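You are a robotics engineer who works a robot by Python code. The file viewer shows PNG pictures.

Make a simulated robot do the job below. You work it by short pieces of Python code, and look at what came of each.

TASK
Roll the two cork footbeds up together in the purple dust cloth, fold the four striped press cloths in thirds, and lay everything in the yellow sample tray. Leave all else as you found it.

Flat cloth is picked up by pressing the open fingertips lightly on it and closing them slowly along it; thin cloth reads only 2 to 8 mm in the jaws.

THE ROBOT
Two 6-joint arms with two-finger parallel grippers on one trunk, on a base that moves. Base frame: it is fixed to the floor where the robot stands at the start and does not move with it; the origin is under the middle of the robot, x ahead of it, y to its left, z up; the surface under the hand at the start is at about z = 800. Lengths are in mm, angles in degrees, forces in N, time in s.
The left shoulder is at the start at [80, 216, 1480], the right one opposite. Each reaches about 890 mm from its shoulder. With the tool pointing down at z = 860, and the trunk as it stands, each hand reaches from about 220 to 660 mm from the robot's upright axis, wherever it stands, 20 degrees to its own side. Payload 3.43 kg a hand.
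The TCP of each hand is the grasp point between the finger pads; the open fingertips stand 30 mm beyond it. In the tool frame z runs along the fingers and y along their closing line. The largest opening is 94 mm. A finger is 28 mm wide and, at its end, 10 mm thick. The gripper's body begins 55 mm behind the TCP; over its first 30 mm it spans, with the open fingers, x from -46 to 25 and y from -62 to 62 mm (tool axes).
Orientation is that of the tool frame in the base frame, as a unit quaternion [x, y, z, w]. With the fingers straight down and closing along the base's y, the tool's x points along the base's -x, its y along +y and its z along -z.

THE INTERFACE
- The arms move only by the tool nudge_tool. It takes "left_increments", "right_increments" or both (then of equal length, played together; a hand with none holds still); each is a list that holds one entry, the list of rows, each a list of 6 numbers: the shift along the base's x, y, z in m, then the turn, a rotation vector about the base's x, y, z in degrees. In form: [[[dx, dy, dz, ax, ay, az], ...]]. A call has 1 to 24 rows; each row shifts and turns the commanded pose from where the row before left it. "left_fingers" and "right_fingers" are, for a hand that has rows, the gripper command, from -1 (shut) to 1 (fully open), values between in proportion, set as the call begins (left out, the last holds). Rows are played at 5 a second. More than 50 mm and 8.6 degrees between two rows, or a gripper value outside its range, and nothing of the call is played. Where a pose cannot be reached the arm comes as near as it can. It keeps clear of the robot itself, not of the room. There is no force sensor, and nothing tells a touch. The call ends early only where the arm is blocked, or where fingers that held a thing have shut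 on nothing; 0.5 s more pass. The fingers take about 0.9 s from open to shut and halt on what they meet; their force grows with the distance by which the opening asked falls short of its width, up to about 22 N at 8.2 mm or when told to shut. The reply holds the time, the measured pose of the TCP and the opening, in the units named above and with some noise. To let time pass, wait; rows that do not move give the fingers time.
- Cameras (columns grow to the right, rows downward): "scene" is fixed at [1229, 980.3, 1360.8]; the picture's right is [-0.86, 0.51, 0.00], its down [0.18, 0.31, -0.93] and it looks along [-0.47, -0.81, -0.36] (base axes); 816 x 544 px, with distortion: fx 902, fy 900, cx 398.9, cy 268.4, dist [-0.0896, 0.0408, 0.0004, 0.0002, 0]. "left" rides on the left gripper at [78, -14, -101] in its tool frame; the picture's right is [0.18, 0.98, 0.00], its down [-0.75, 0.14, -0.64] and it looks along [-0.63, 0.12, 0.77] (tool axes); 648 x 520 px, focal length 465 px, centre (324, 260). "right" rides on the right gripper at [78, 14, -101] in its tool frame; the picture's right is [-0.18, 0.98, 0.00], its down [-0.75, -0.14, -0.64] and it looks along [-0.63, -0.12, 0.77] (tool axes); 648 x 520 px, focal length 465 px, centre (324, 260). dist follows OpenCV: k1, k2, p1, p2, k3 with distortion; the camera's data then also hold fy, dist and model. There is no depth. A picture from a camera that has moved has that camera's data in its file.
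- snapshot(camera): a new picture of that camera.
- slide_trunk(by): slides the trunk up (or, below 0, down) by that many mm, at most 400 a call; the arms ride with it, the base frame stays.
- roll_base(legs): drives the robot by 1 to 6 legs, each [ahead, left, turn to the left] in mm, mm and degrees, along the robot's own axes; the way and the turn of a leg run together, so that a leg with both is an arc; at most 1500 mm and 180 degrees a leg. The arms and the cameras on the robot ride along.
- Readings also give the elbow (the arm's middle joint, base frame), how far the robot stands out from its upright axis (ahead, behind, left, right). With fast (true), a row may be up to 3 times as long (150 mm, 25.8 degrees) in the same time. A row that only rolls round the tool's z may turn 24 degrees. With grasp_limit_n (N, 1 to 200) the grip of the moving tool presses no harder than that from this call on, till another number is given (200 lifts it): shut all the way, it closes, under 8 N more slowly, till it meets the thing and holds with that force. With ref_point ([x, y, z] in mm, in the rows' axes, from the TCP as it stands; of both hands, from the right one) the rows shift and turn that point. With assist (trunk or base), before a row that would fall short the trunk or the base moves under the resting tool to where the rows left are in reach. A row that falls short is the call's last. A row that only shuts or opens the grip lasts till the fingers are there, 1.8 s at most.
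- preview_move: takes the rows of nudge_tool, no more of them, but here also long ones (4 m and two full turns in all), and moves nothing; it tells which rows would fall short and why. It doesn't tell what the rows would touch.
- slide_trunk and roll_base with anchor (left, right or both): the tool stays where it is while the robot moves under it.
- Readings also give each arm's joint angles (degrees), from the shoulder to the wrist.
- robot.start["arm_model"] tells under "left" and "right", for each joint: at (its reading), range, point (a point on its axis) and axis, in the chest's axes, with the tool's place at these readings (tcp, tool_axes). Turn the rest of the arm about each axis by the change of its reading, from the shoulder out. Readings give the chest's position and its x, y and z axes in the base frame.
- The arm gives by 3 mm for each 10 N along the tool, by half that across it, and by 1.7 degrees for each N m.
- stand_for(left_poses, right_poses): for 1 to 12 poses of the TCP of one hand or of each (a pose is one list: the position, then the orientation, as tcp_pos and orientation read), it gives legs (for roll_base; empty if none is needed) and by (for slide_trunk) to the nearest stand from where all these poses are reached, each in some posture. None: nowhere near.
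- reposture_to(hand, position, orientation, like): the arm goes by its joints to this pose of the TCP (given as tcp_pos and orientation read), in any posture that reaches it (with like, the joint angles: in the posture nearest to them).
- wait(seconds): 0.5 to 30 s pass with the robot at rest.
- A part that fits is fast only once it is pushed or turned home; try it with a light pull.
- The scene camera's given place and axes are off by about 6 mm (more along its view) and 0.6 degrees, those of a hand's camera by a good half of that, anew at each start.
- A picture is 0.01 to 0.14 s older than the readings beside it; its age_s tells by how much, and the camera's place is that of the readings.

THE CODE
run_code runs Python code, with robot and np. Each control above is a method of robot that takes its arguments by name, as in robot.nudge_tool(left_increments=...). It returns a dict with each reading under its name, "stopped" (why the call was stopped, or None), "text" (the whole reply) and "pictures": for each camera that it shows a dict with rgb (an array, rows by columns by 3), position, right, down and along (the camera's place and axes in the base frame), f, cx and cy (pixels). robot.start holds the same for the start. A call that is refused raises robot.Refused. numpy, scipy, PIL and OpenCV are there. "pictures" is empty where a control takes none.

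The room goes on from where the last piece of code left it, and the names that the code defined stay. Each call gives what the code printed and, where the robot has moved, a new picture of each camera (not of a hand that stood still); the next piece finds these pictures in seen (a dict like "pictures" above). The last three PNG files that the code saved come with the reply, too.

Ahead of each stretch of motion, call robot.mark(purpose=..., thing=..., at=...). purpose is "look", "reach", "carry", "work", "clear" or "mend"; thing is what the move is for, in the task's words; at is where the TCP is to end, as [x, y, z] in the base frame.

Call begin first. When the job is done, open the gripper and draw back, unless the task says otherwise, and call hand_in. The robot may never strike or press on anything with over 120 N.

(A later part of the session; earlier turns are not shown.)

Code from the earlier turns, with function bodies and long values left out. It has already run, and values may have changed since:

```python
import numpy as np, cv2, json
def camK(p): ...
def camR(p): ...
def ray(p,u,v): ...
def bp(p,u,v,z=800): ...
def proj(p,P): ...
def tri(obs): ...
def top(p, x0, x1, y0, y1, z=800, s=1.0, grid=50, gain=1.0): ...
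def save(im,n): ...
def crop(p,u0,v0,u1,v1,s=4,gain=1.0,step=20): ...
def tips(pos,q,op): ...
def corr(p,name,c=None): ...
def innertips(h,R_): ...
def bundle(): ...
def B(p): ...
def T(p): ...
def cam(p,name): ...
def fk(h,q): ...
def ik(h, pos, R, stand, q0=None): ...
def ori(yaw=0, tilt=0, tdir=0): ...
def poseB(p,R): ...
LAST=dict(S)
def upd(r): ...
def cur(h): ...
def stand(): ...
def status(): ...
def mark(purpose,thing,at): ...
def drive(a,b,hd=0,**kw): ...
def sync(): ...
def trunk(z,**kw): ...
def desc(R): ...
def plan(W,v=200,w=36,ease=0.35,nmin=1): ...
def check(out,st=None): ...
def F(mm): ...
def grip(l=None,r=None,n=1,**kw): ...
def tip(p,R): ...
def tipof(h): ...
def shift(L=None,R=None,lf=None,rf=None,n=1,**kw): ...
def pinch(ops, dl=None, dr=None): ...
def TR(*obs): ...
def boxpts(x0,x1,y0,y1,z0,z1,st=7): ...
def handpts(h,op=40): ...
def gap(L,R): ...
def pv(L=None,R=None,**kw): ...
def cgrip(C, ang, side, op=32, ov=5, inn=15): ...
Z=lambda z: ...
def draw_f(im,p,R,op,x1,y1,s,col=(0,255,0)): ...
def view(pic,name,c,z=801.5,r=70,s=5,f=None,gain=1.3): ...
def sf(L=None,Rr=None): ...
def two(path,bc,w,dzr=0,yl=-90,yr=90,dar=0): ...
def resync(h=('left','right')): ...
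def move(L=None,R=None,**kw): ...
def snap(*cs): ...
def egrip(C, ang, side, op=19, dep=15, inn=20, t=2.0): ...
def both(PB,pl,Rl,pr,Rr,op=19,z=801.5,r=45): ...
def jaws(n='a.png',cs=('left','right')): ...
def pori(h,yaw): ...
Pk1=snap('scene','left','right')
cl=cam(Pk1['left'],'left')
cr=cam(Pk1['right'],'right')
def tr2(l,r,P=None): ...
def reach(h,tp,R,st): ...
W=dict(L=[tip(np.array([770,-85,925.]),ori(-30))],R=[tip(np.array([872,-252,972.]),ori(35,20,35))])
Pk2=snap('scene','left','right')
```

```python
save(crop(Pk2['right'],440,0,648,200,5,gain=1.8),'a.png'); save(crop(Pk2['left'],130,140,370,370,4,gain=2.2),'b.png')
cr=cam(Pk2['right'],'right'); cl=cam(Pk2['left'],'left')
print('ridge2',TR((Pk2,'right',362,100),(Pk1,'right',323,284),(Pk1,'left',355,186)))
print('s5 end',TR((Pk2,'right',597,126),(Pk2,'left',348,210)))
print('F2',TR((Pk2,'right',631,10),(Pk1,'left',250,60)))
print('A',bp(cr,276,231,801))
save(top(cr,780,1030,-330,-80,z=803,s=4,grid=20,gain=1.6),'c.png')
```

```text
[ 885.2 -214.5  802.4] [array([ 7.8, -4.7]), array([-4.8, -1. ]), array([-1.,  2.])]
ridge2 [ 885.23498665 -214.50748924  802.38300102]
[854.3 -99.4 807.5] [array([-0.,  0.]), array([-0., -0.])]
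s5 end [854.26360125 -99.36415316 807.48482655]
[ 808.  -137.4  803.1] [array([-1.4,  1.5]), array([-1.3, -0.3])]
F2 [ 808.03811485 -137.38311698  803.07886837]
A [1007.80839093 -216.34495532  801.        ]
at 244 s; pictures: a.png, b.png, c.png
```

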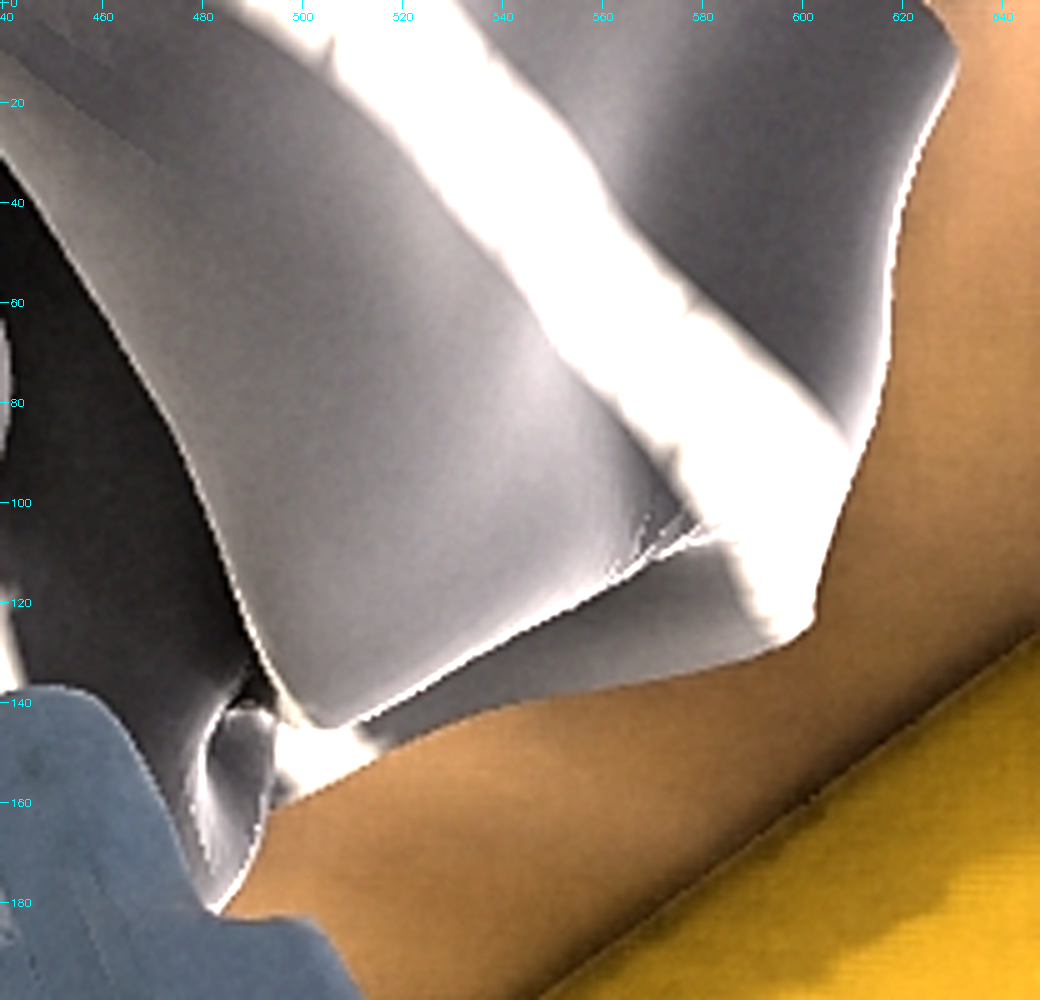

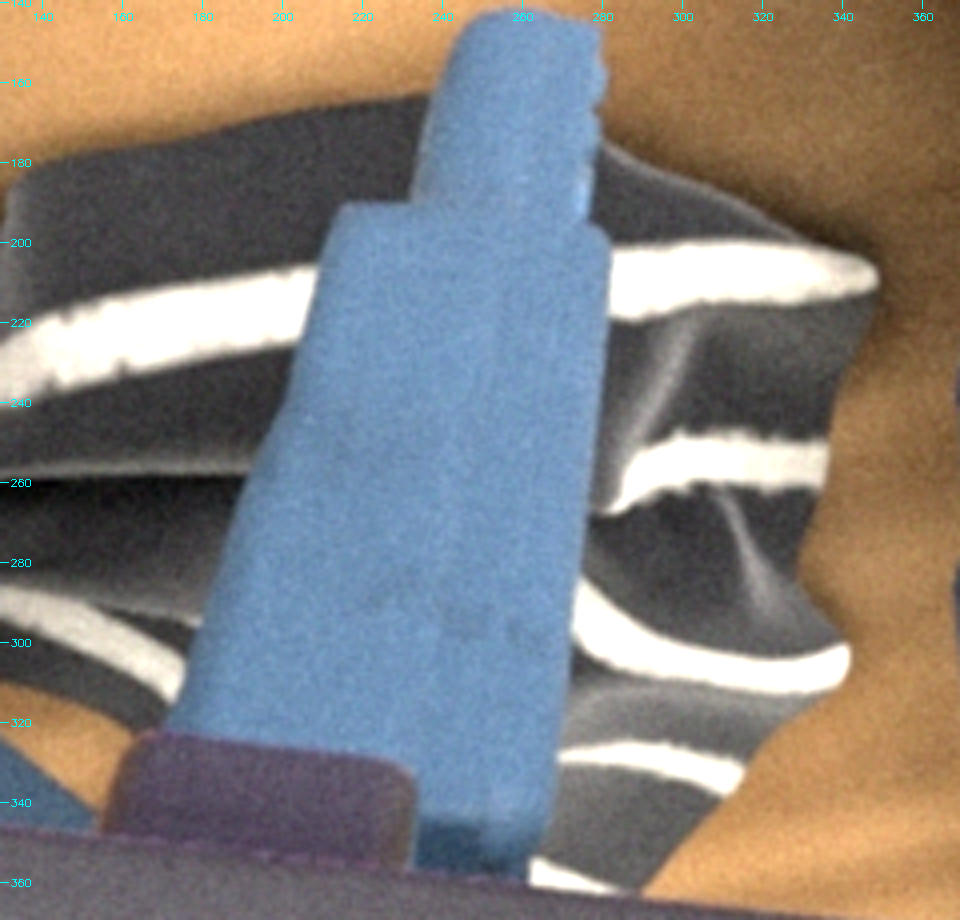

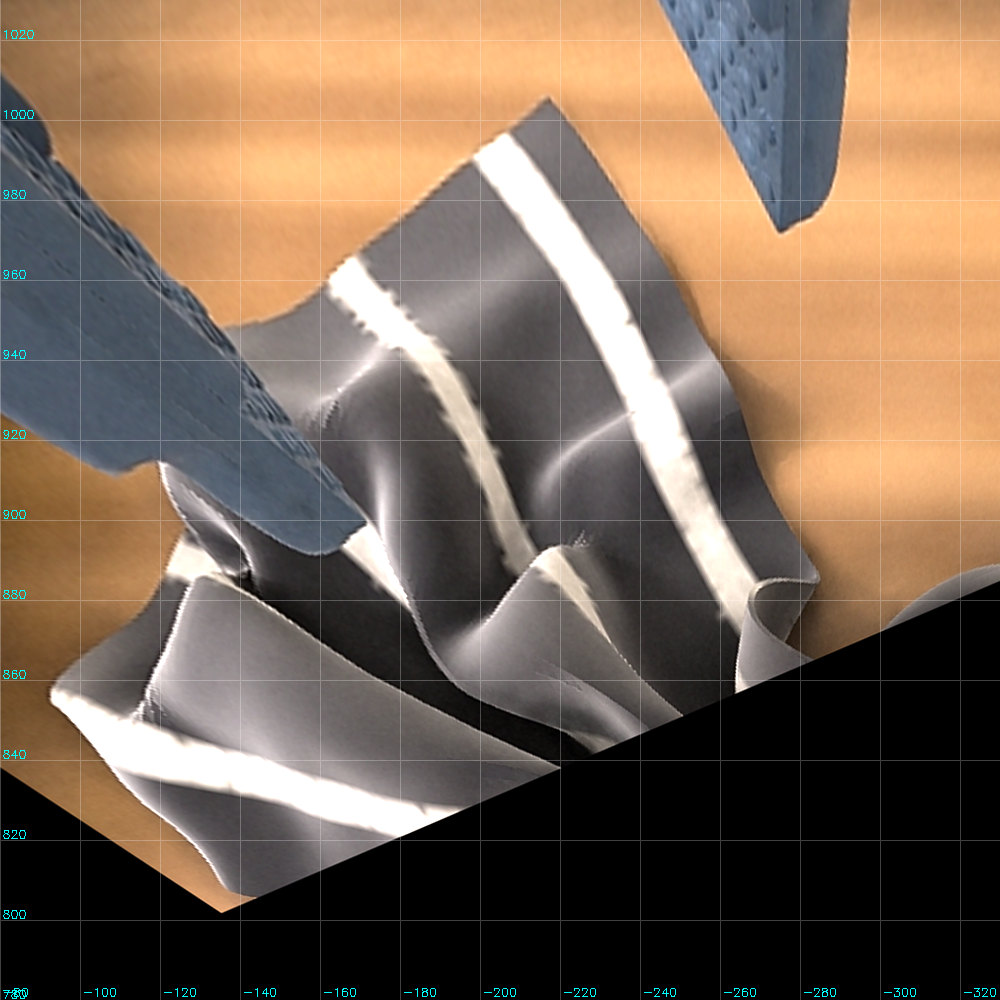

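```python
Rg=ori(35,20,35)
W=dict(R=[tip(np.array([868,-257,835.]),Rg),tip(np.array([869,-257,810.]),Rg)])
pv(**W)
move(**W,v=[110,50])
grip(r=-1,grasp_limit_n=200)
status()
P=snap('right'); save(P['right']['rgb'],'r.png')
```

```text
rows 4 gaps [66, 69, 81, 86, 88] 88
min b {'right': -367}
every row is in reach
right at [ 860.2 -263.2  837.4] err [-0.4 -0.3 -0.8] (35.1, 20.5, 35) open 70.2
open 32.0 6.5
left [769.1 -84.6 955.4] (-29.9, 0.1, 175) open 32.0 q [-0.2, 22.8, 0.0, 90.9, 0.0, -113.8, -29.6]
right [ 860.1 -262.8  837.5] (35.1, 20.4, 35) open 6.5 q [-22.3, 37.0, 0.0, 43.5, 5.3, -60.7, -14.8]
stand [ 208.7 -297.3    0.  1386.2] clock 248.0
at 248 s; pictures: scene, right, r.png
```

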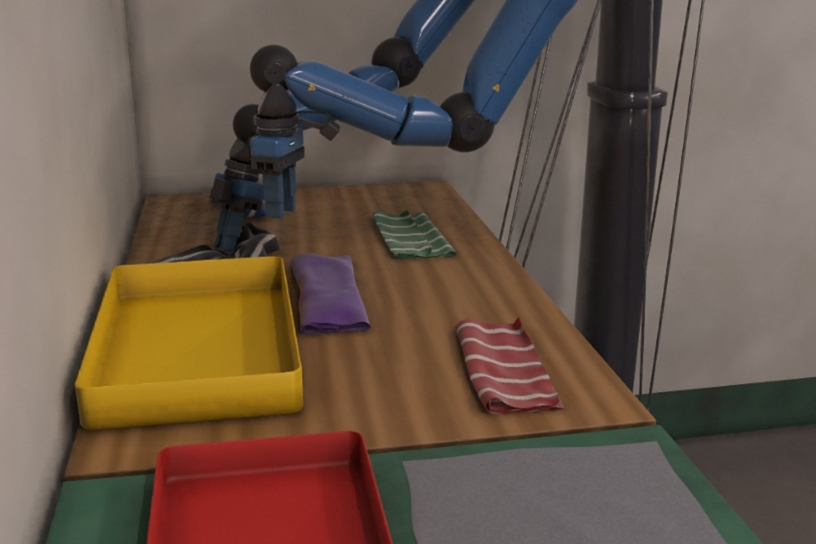

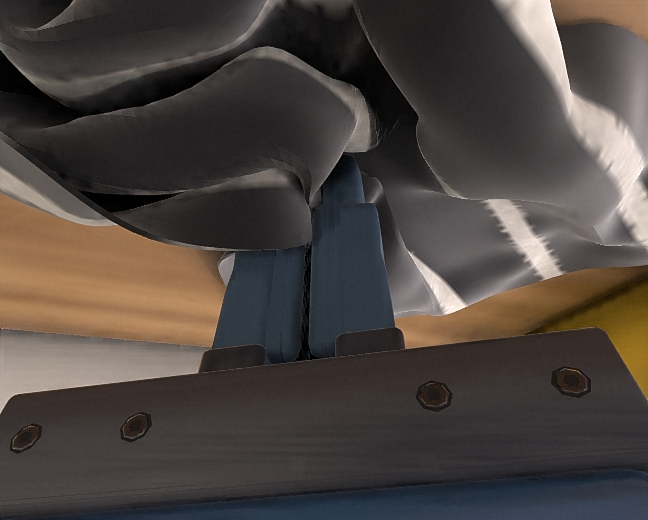

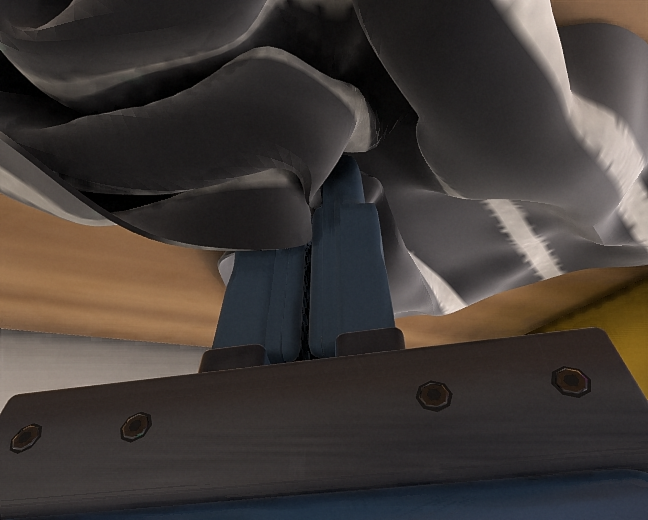

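```python
mark('carry','black press cloth',(698,-352,842))
W=dict(R=[tip(np.array([850,-267,821.]),Rg),tip(np.array([725,-338,820.]),ori(35,12,35)),tip(np.array([705,-348,813.]),ori(35,10,35))])
move(**W,v=[70,120,70])
Pk3=snap('scene','left','right')
save(crop(Pk3['scene'],150,150,450,330,3),'s.png')
```

```text
right at [ 700.4 -351.   842.9] err [-0.3 -0.   0.4] (35.0, 10.2, 34) open 6.5
at 251 s; pictures: scene, right, s.png
```

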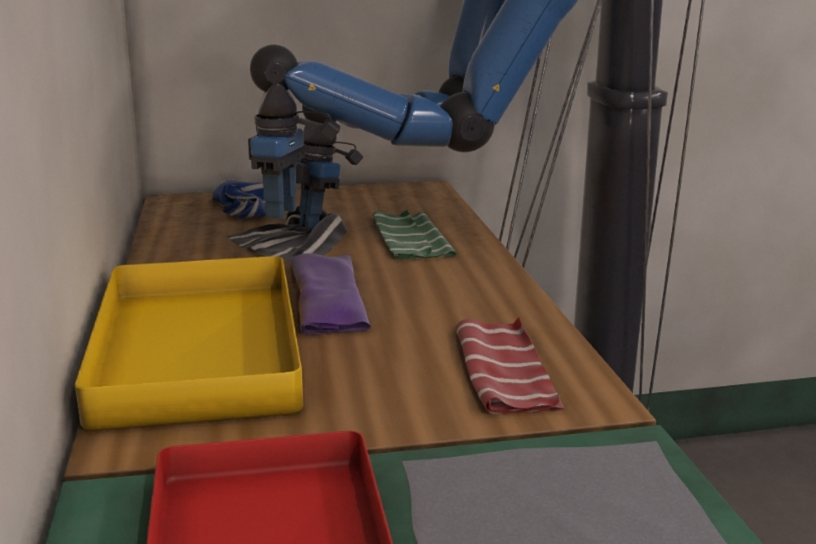

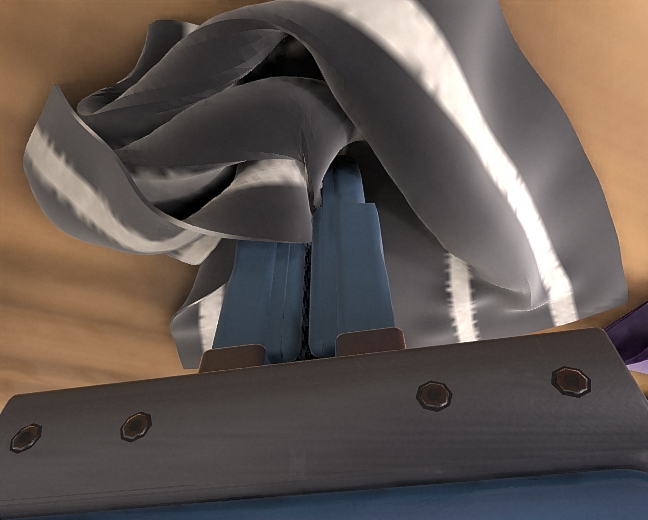

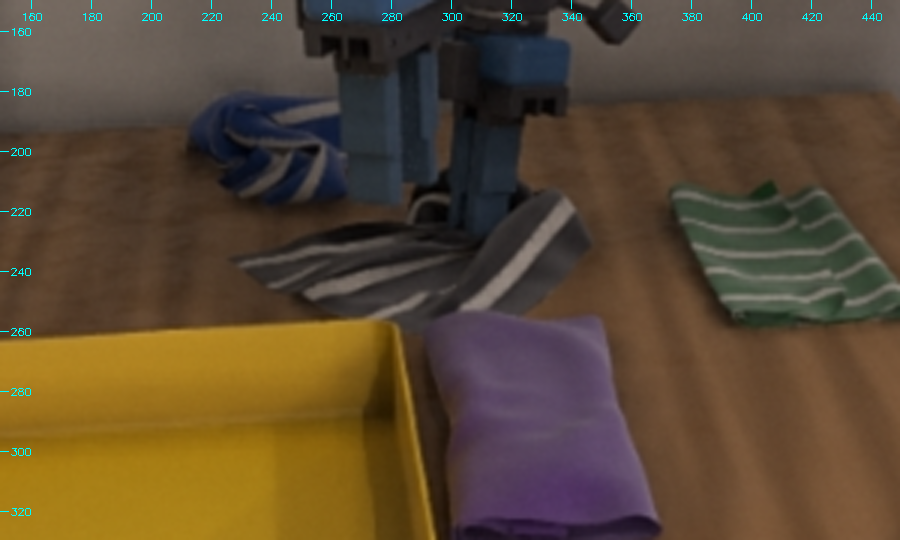

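```python
save(Pk3['left']['rgb'],'l.png')
cl=cam(Pk3['left'],'left'); cr=cam(Pk3['right'],'right'); cs=cam(Pk3['scene'],'scene')
print('B',bp(cr,627,303,801),'A',bp(cs,227,236,801))
save(top(cl,620,920,-400,-100,z=802,s=3,grid=20,gain=1.8),'a.png')
```

```text
B [ 718.65781541 -178.2968912   801.        ] A [ 861.7177547  -360.31847845  801.        ]
at 251 s; pictures: l.png, a.png
```

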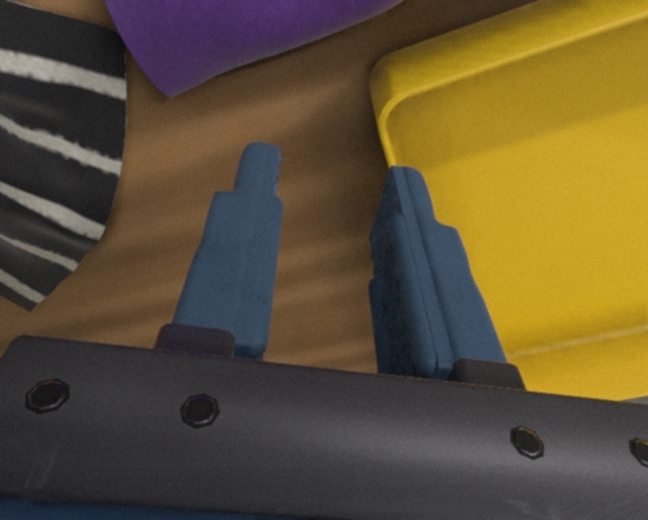

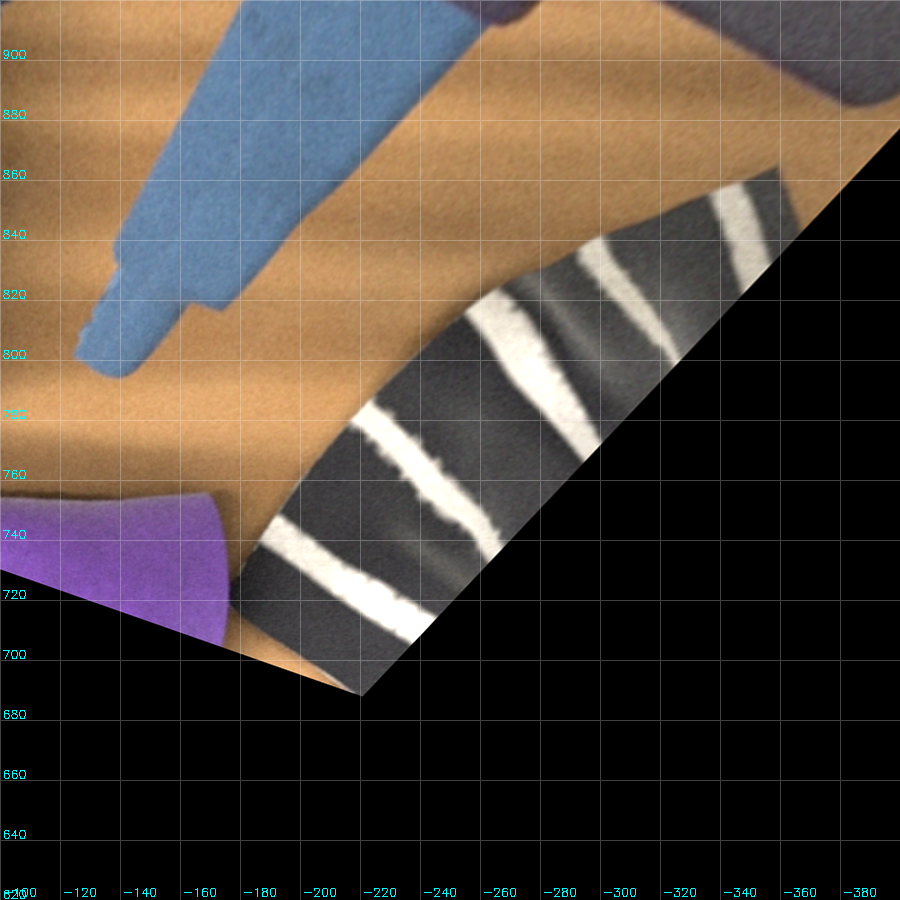

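```python
move(R=[tip(np.array([686,-380,812.]),ori(35,10,35))],v=70)
mark('reach','black press cloth',(815,-375,880))
shift(R=[0,0,4],rf=F(50),n=2)
W=dict(L=[tip(np.array([745,-140,905.]),ori(-32)),tip(np.array([712,-212,850.]),ori(-34))],R=[tip(np.array([700,-385,880.]),ori(45,5,35)),tip(np.array([815,-380,852.]),ori(110,0,0))])
pv(**W)
move(**W,rf=F(32),v=130,w=42)
Pk4=snap('scene','left','right'); status()
```

```text
right at [ 682.1 -383.2  841. ] err [ 0.4 -0.2 -0.5] (35.0, 10.2, 35) open 6.5
rows 13 gaps [197, 182, 140, 113, 97, 84, 72, 64, 58, 56, 57, 62, 68, 70] 70
min b {'left': -289, 'right': -491}
every row is in reach
left at [ 712.2 -212.3  879. ] err [ 0.2 -0.3 -1. ] (-33.9, 0.1, -97) open 32.0
right at [ 814.8 -380.5  881.3] err [-0.2 -0.5 -0.7] (110.0, 0.1, 65) open 31.7
left [ 712.2 -212.3  879. ] (-33.9, 0.1, -97) open 32.0 q [-16.9, 14.3, 0.0, 89.5, 0.1, -103.8, -16.8]
right [ 814.8 -380.5  881.3] (110.0, 0.1, 65) open 31.7 q [-14.2, 32.0, 0.0, 62.5, 0.1, -94.4, -95.8]
stand [ 208.7 -297.3    0.  1386.2] clock 256.1
at 256 s; pictures: scene, right, left
```

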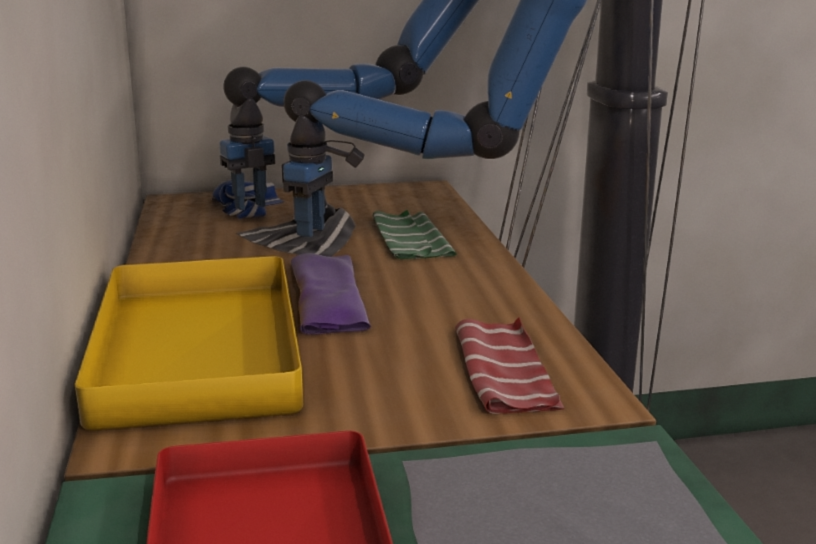

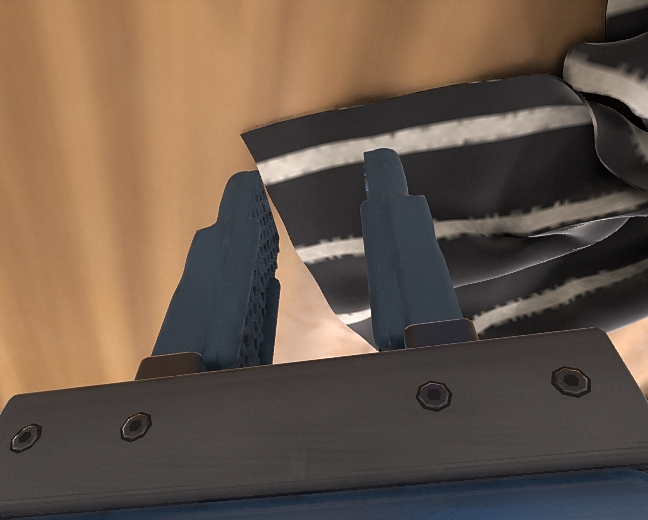

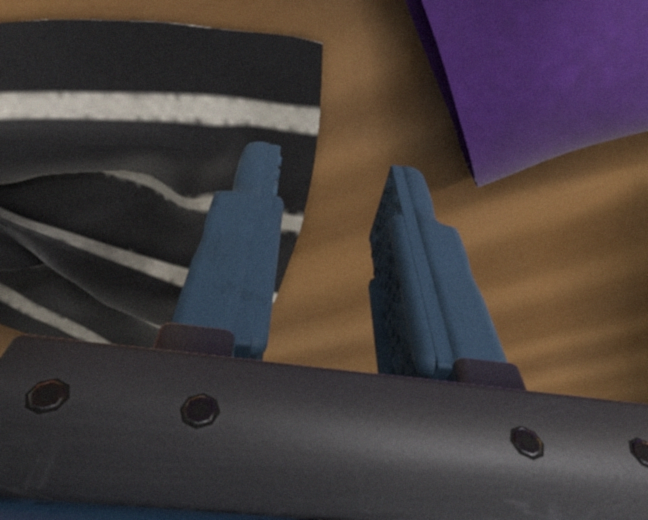

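```python
cl=cam(Pk4['left'],'left'); cr=cam(Pk4['right'],'right')
Bc=bp(cl,323,44,801); B2=bp(cl,316,160,801); Ac=bp(cr,241,134,801); A2=bp(cr,283,225,801)
print(Bc,B2,Ac,A2)
angB=np.degrees(np.arctan2(*(B2-Bc)[1::-1]))+90; angA=np.degrees(np.arctan2(*(A2-Ac)[1::-1]))-90
print(angB,angA)
pl,nl=cgrip(Bc,angB,1,op=31,ov=5,inn=17); pr,nr=cgrip(Ac,angA,-1,op=31,ov=5,inn=17)
print(pl,nl,pr,nr)
save(view(Pk4,'left',pl[:2],f=(pl+[0,0,831.5],ori(angB-90),31),gain=2),'a.png'); save(view(Pk4,'right',pr[:2],f=(pr+[0,0,831.5],ori(angA+90),31),gain=2),'b.png')
print(reach('right',(pr[0],pr[1],798),ori(angA+90),(208.7,-297.3,0,1386)))
```

```text
[ 682.7657545  -200.96961498  801.        ] [ 722.77930211 -221.44040237  801.        ] [ 846.99459545 -374.15165766  801.        ] [ 825.22473293 -331.41592011  801.        ]
62.90587769276596 26.994589148193498
[ 688.56336811 -226.96264629    0.        ] [0.45545358 0.89025953 0.        ] [ 821.01167487 -368.30889822    0.        ] [0.89104939 0.45390635 0.        ]
(0.0, array([ -15,   36,   46,    0,  -82, -102]))
at 256 s; pictures: a.png, b.png
```

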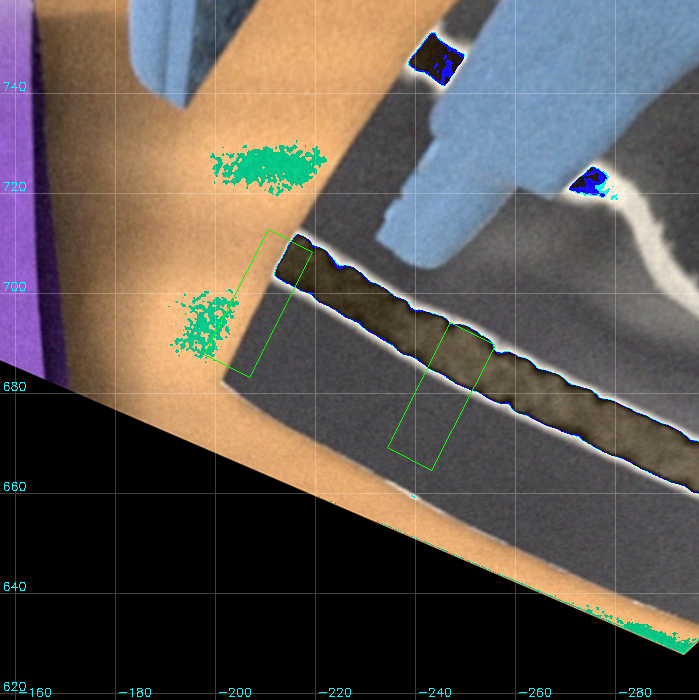

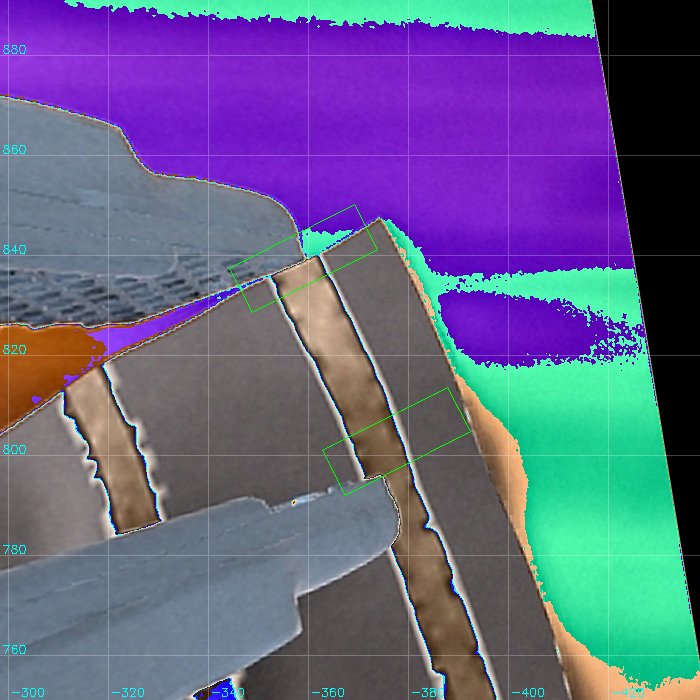

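```python
mark('reach','black press cloth',(821,-368,828))
RL=ori(angB-90); RR=ori(angA+90,0.15,angA)
move(L=[(pl+[0,0,842],RL),(pl+[0,0,828.3],RL)],R=[(pr+[0,0,842],RR),(pr+[0,0,828.3],RR)],lf=F(31),rf=F(31),v=[90,35])
mark('work','black press cloth',(812,-372,828))
pinch([31,22,13],-nl,-nr)
jaws()
```

```text
left at [ 688.6 -227.8  831.5] err [ 0.  -0.9  3.2] (-27.0, 0.3, -4) open 30.6
right at [ 821.2 -368.3  831.6] err [0.2 0.  3.3] (117.1, 0.5, 42) open 31.0
open 22.3 21.2; open 13.3 11.2;
at 260 s; pictures: scene, right, left, a.png
```

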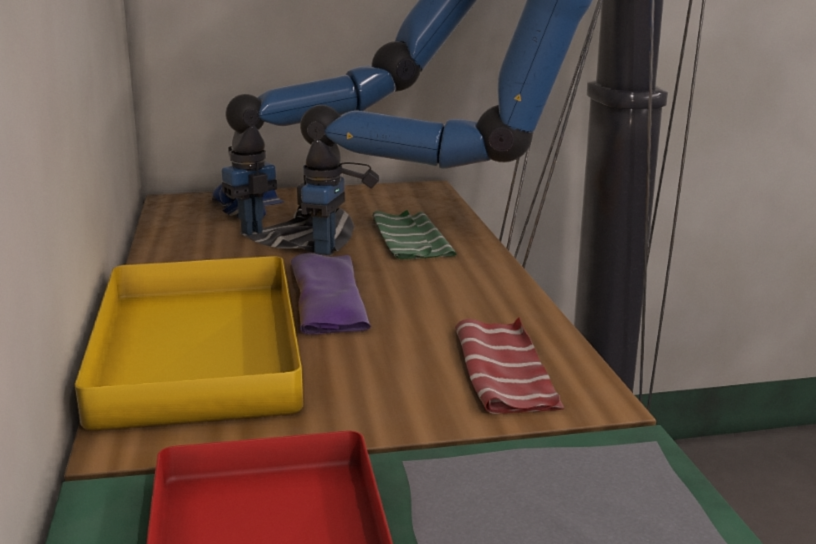

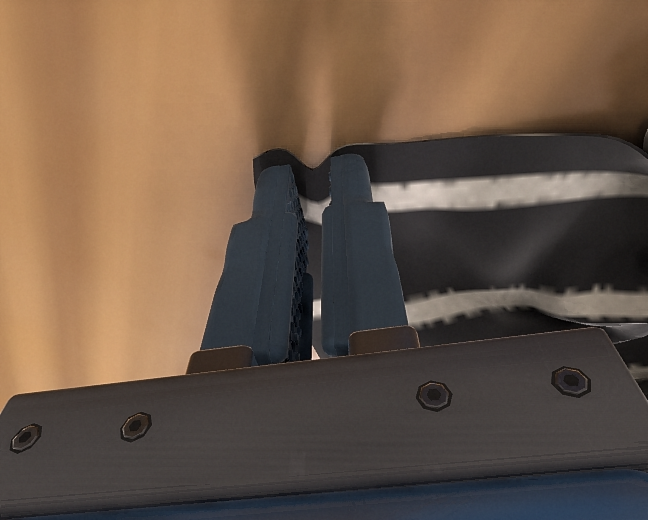

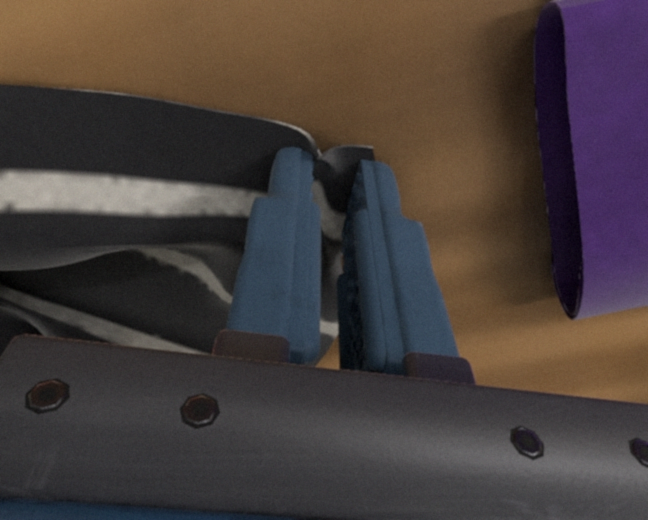

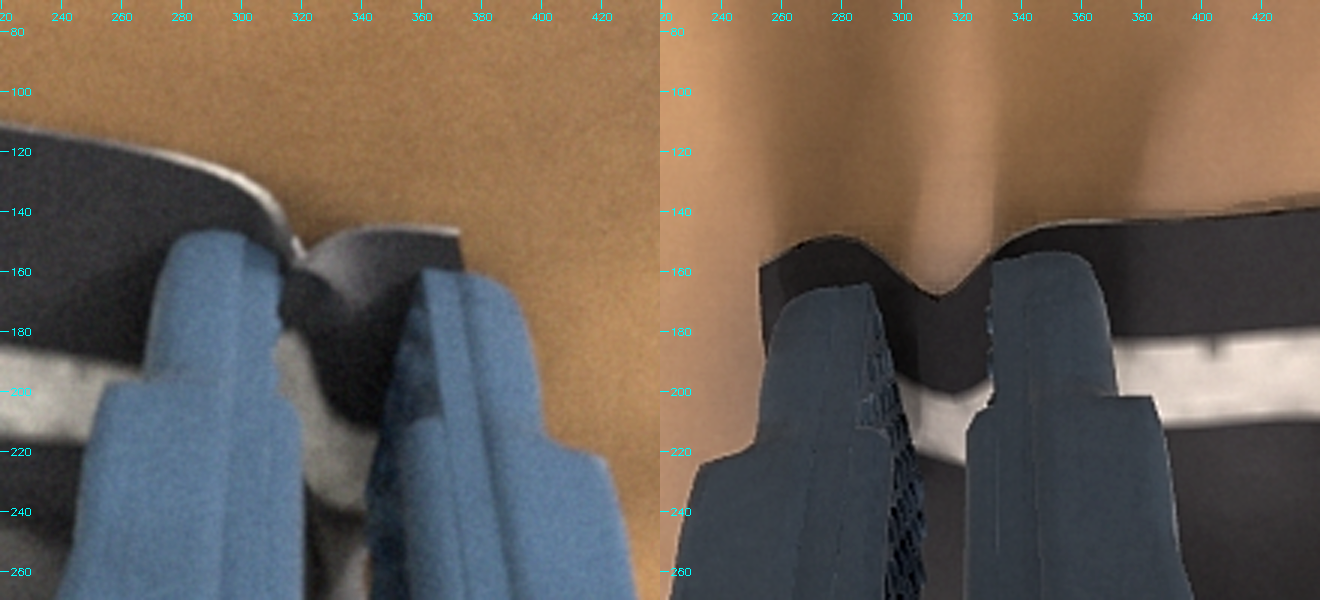

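```python
pinch([13,0],-nl,-nr)
mark('carry','black press cloth',(755,-300,900))
W=dict(L=[tip(np.array([700,-225,830.]),ori(-33)),tip(np.array([725,-212,870.]),ori(-55))],R=[tip(np.array([803,-378,830.]),ori(115)),tip(np.array([780,-392,870.]),ori(107))])
pv(**W)
move(**W,v=100,w=40)
jaws()
```

```text
open 2.5 0.7; 
rows 6 gaps [59, 59, 61, 64, 69, 73, 75] 75
min b {'left': -316, 'right': -499}
every row is in reach
left at [ 725.3 -212.   899.1] err [ 0.3 -0.  -0.9] (-55.1, 0.2, 162) open 2.5
right at [ 780.  -392.   899.3] err [-0.   0.  -0.7] (106.9, 0.3, 90) open 0.0
at 263 s; pictures: scene, right, left, a.png
```

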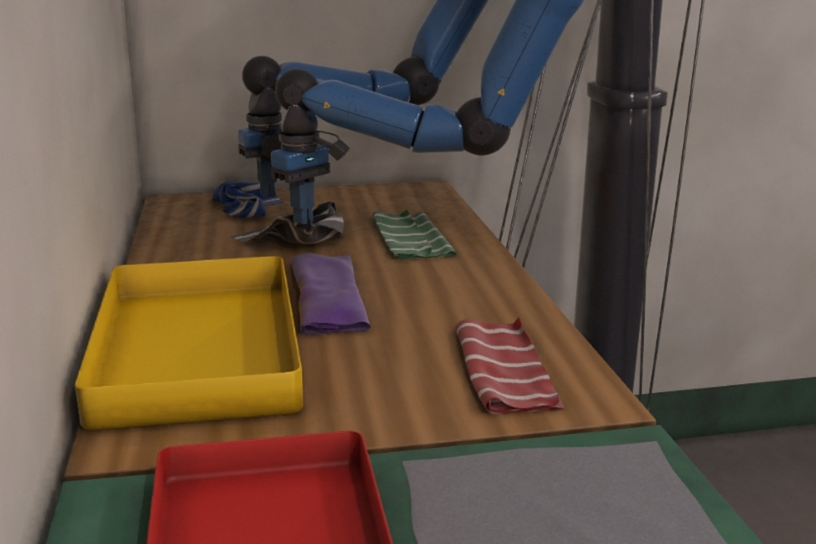

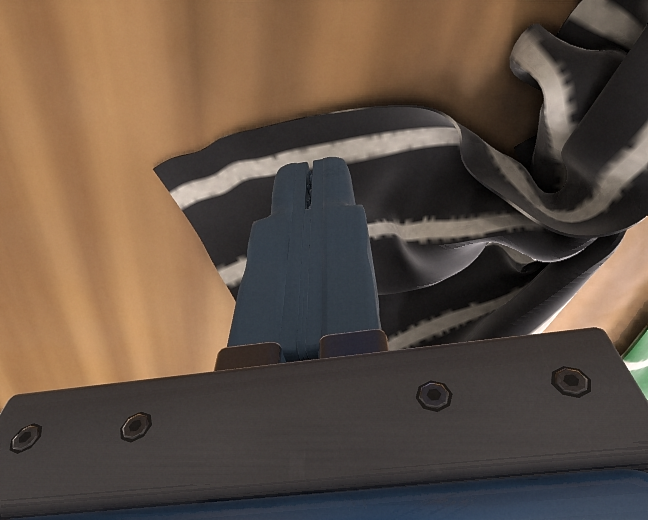

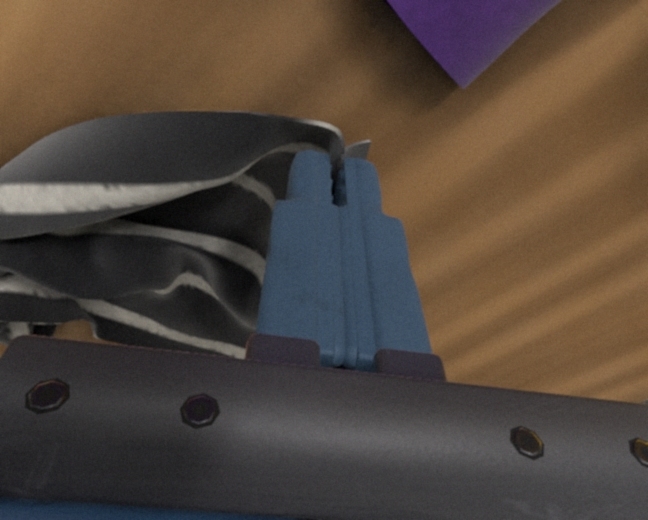

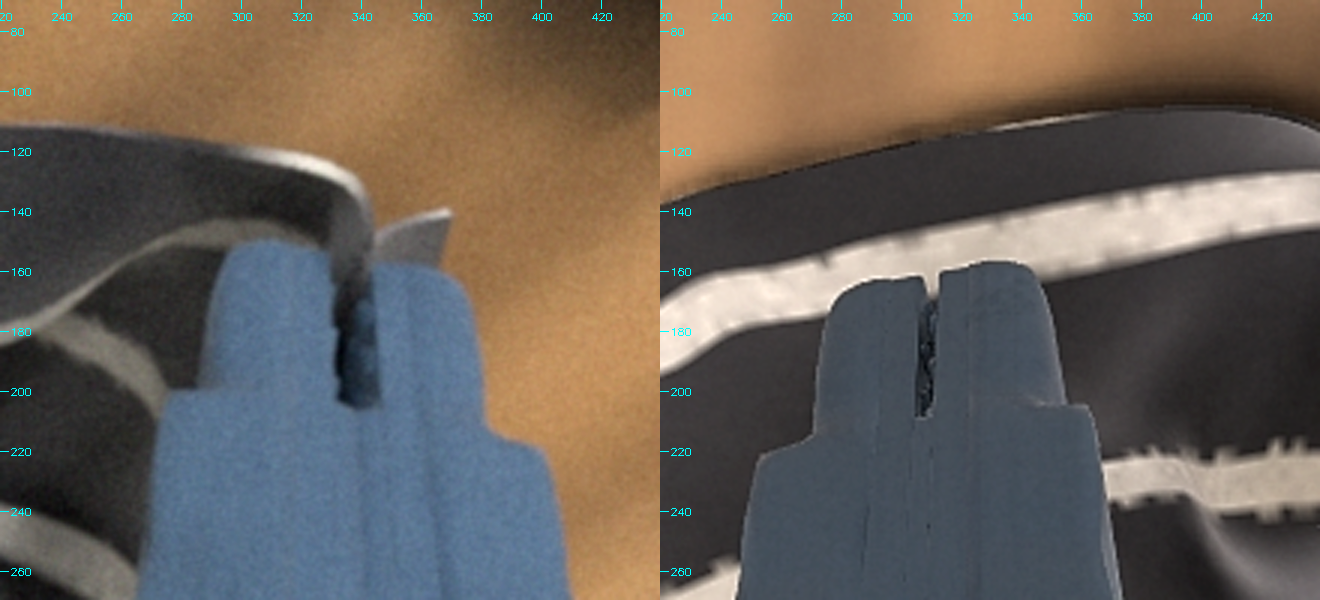

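```python
P=snap('scene','left','right'); cr=cam(P['right'],'right')
Ac=bp(cr,153,168,802); A2=bp(cr,205,250,802)
angA=np.degrees(np.arctan2(*(A2-Ac)[1::-1]))-90
print(Ac,A2,angA, TR((P,'right',153,168),(P,'scene',235,238)))
pr,nr=cgrip(Ac,angA,-1,op=35,ov=5.5,inn=18); print(pr)
save(view(P,'right',pr[:2],f=(pr+[0,0,831.5],ori(angA+90),35),gain=1.7),'b.png')
save(crop(P['scene'],210,180,370,270,6,gain=1.5),'s.png')
```

```text
[ 851.6 -355.7  799.1] [array([11.8,  0.3]), array([-2.7, -0.7])]
[ 856.22809769 -356.89842487  802.        ] [ 834.47357648 -309.36024958  802.        ] 24.58988100979998 [ 851.63887051 -355.65121732  799.1434874 ]
[ 827.82381286 -350.10161656    0.        ]
at 263 s; pictures: b.png, s.png
```

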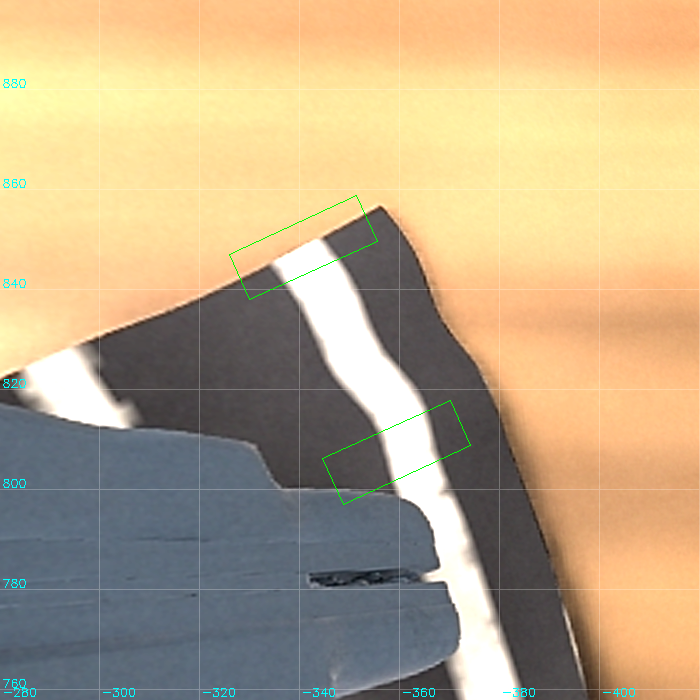

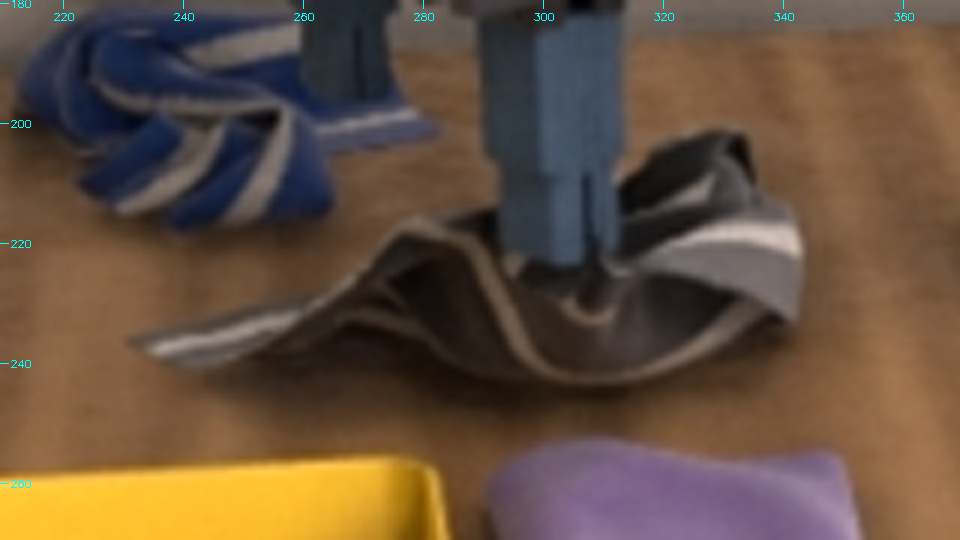

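```python
print(TR((P,'right',153,168),(P,'scene',231,236.5)))
mark('mend','black press cloth',(826,-351,828))
RR=ori(angA+90,0.2,angA+180)
W=dict(R=[(pr+[-2,-1,846],RR)])
pv(**W); move(**W,rf=F(35),v=90,nmin=3)
P2=snap('right'); cr2=cam(P2['right'],'right')
save(crop(P2['right'],180,80,440,370,4,gain=1.5),'a.png')
save(view(P2,'right',pr[:2],f=(pr+[0,0,831.5],ori(angA+90),35),gain=1.7),'b.png')
```

```text
[ 855.2 -356.5  801.1] [array([2.8, 0.1]), array([-0.6, -0.2])]
[ 855.22945967 -356.50053739  801.14336852]
rows 4 gaps [75, 72, 66, 64, 64] 64
min b {'right': -499}
every row is in reach
right at [ 826.4 -351.2  845.8] err [ 0.6 -0.1 -0.2] (114.4, 0.3, 131) open 35.3
at 265 s; pictures: scene, right, a.png, b.png
```

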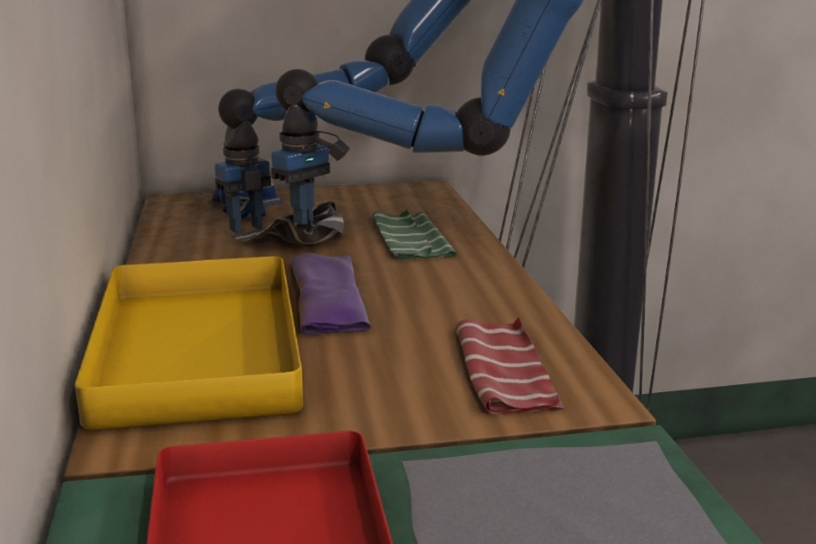

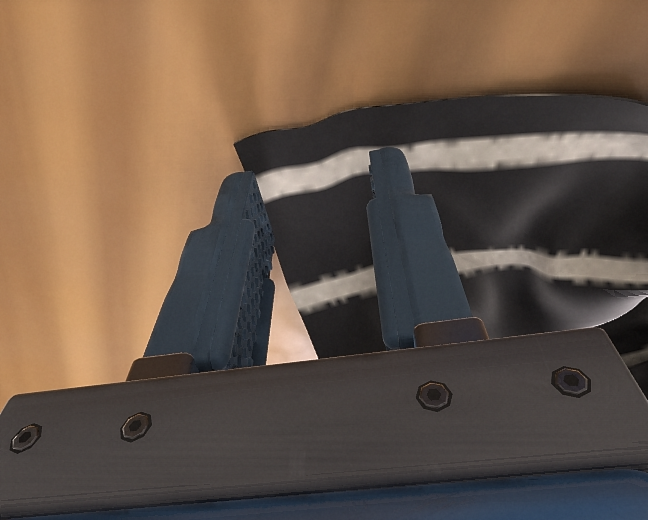

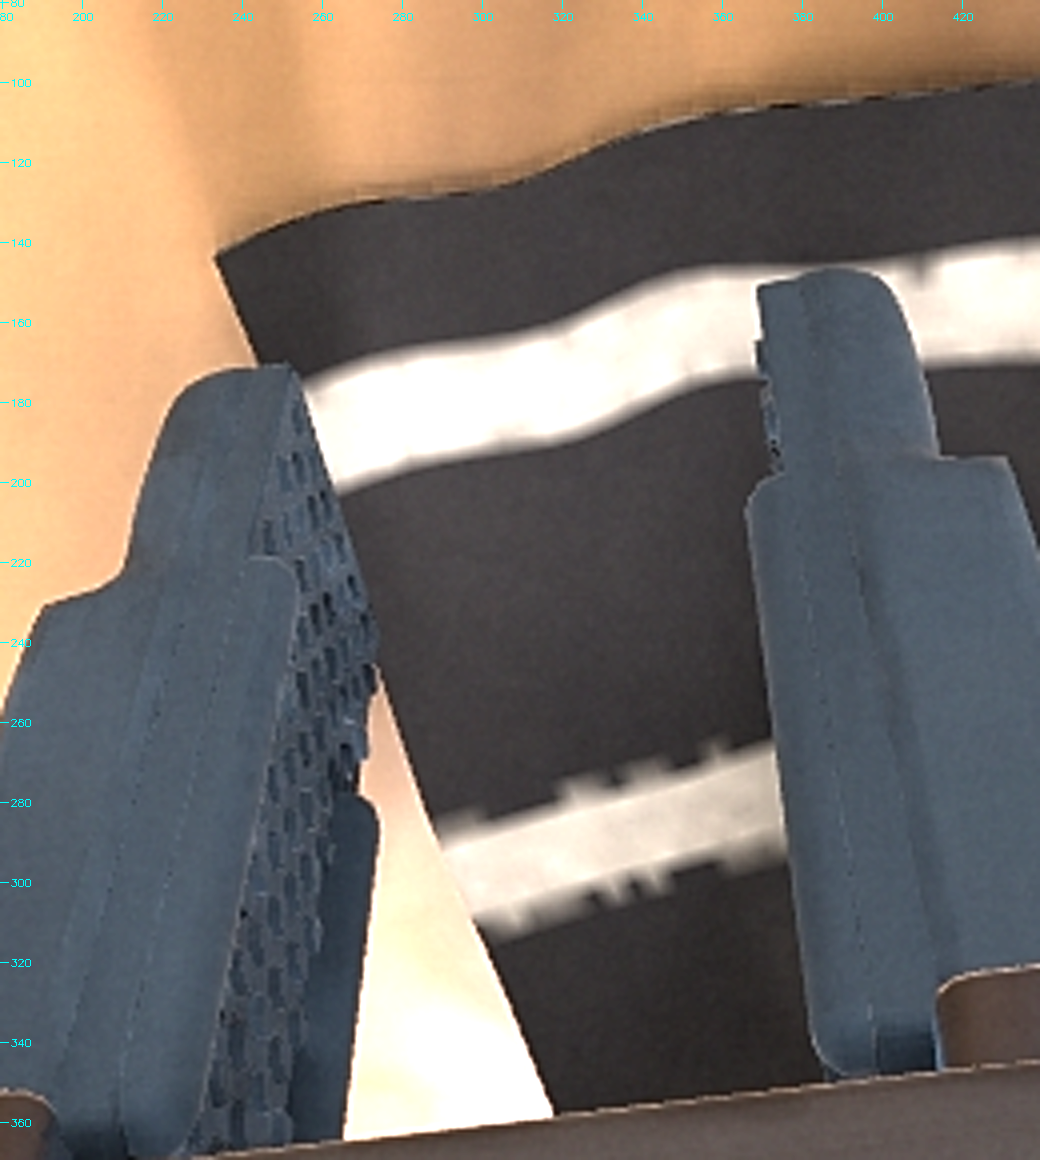

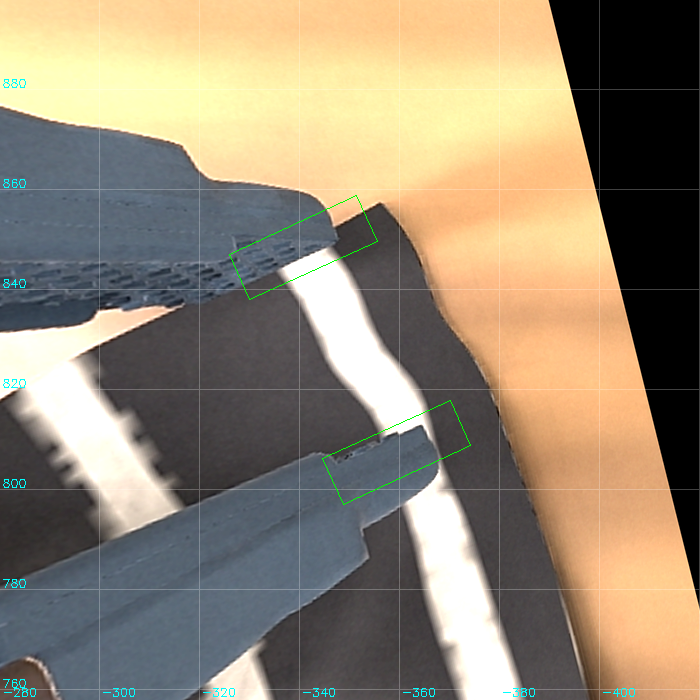

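```python
move(R=[(pr+[0,0,828.2],RR)],v=35)
pinch([35,24,13],None,-nr)
jaws(cs=('right',))
```

```text
right at [ 828.3 -350.4  831.5] err [ 0.5 -0.3  3.3] (114.4, 0.2, 112) open 35.3
open 2.5 22.3; open 2.5 12.2;
at 268 s; pictures: scene, right, a.png
```

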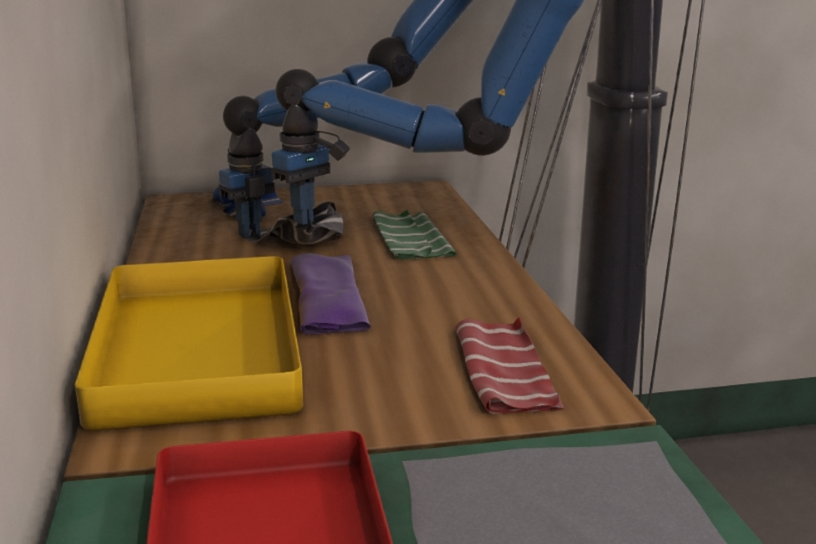

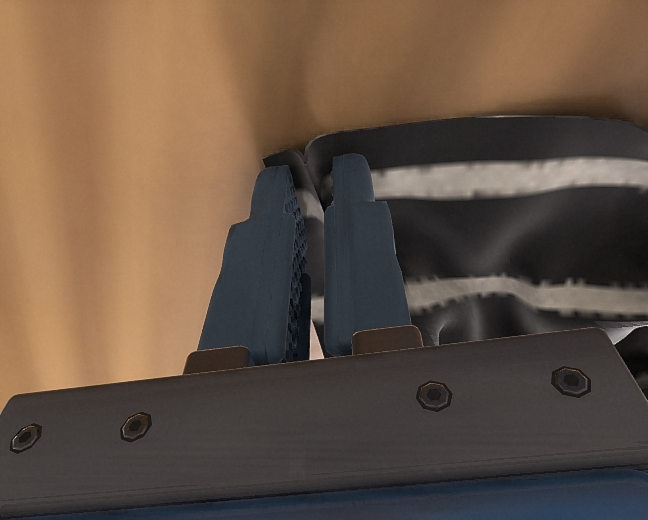

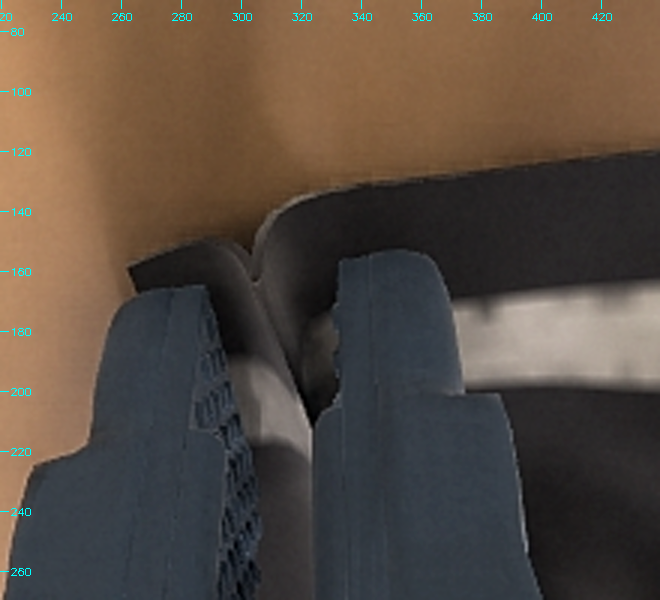

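```python
pinch([13,0],None,-nr)
assert LAST['right_opening']>1.9
mark('carry','black press cloth',(740,-305,1150))
W=dict(L=[tip(np.array([735,-210,880.]),ori(-65)),tip(np.array([750,-205,910.]),ori(-90,10,0))],R=[tip(np.array([795,-380,860.]),ori(106)),tip(np.array([750,-405,910.]),ori(90,10,0))])
pv(**W); move(**W,v=110,w=42)
assert LAST['right_opening']>1.7 and LAST['left_opening']>1.7
trunk(1475)
W=two([(760,1135,42)],-305,204)
move(**W,v=150,w=42)
P=snap('scene','left','right')
save(crop(P['scene'],200,20,480,290,3,gain=1.4),'s.png')
```

```text
open 2.5 3.6; 
rows 8 gaps [65, 65, 67, 73, 80, 86, 93, 98, 99] 99
min b {'left': -285, 'right': -507}
every row is in reach
left at [ 744.6 -205.6  938.6] err [-0.2 -0.6 -0.9] (-89.9, 9.7, 0) open 2.5
right at [ 744.7 -405.3  939.2] err [-0.1 -0.3 -0.3] (90.0, 10.1, 3) open 2.9
left at [ 740.1 -203.6 1158.3] err [ 0.2 -0.6  1. ] (-90.5, 42.3, -1) open 2.5
right at [ 739.  -406.5 1158.7] err [-0.9  0.5  1.4] (90.1, 42.0, 0) open 2.9
at 276 s; pictures: scene, right, left, s.png
```

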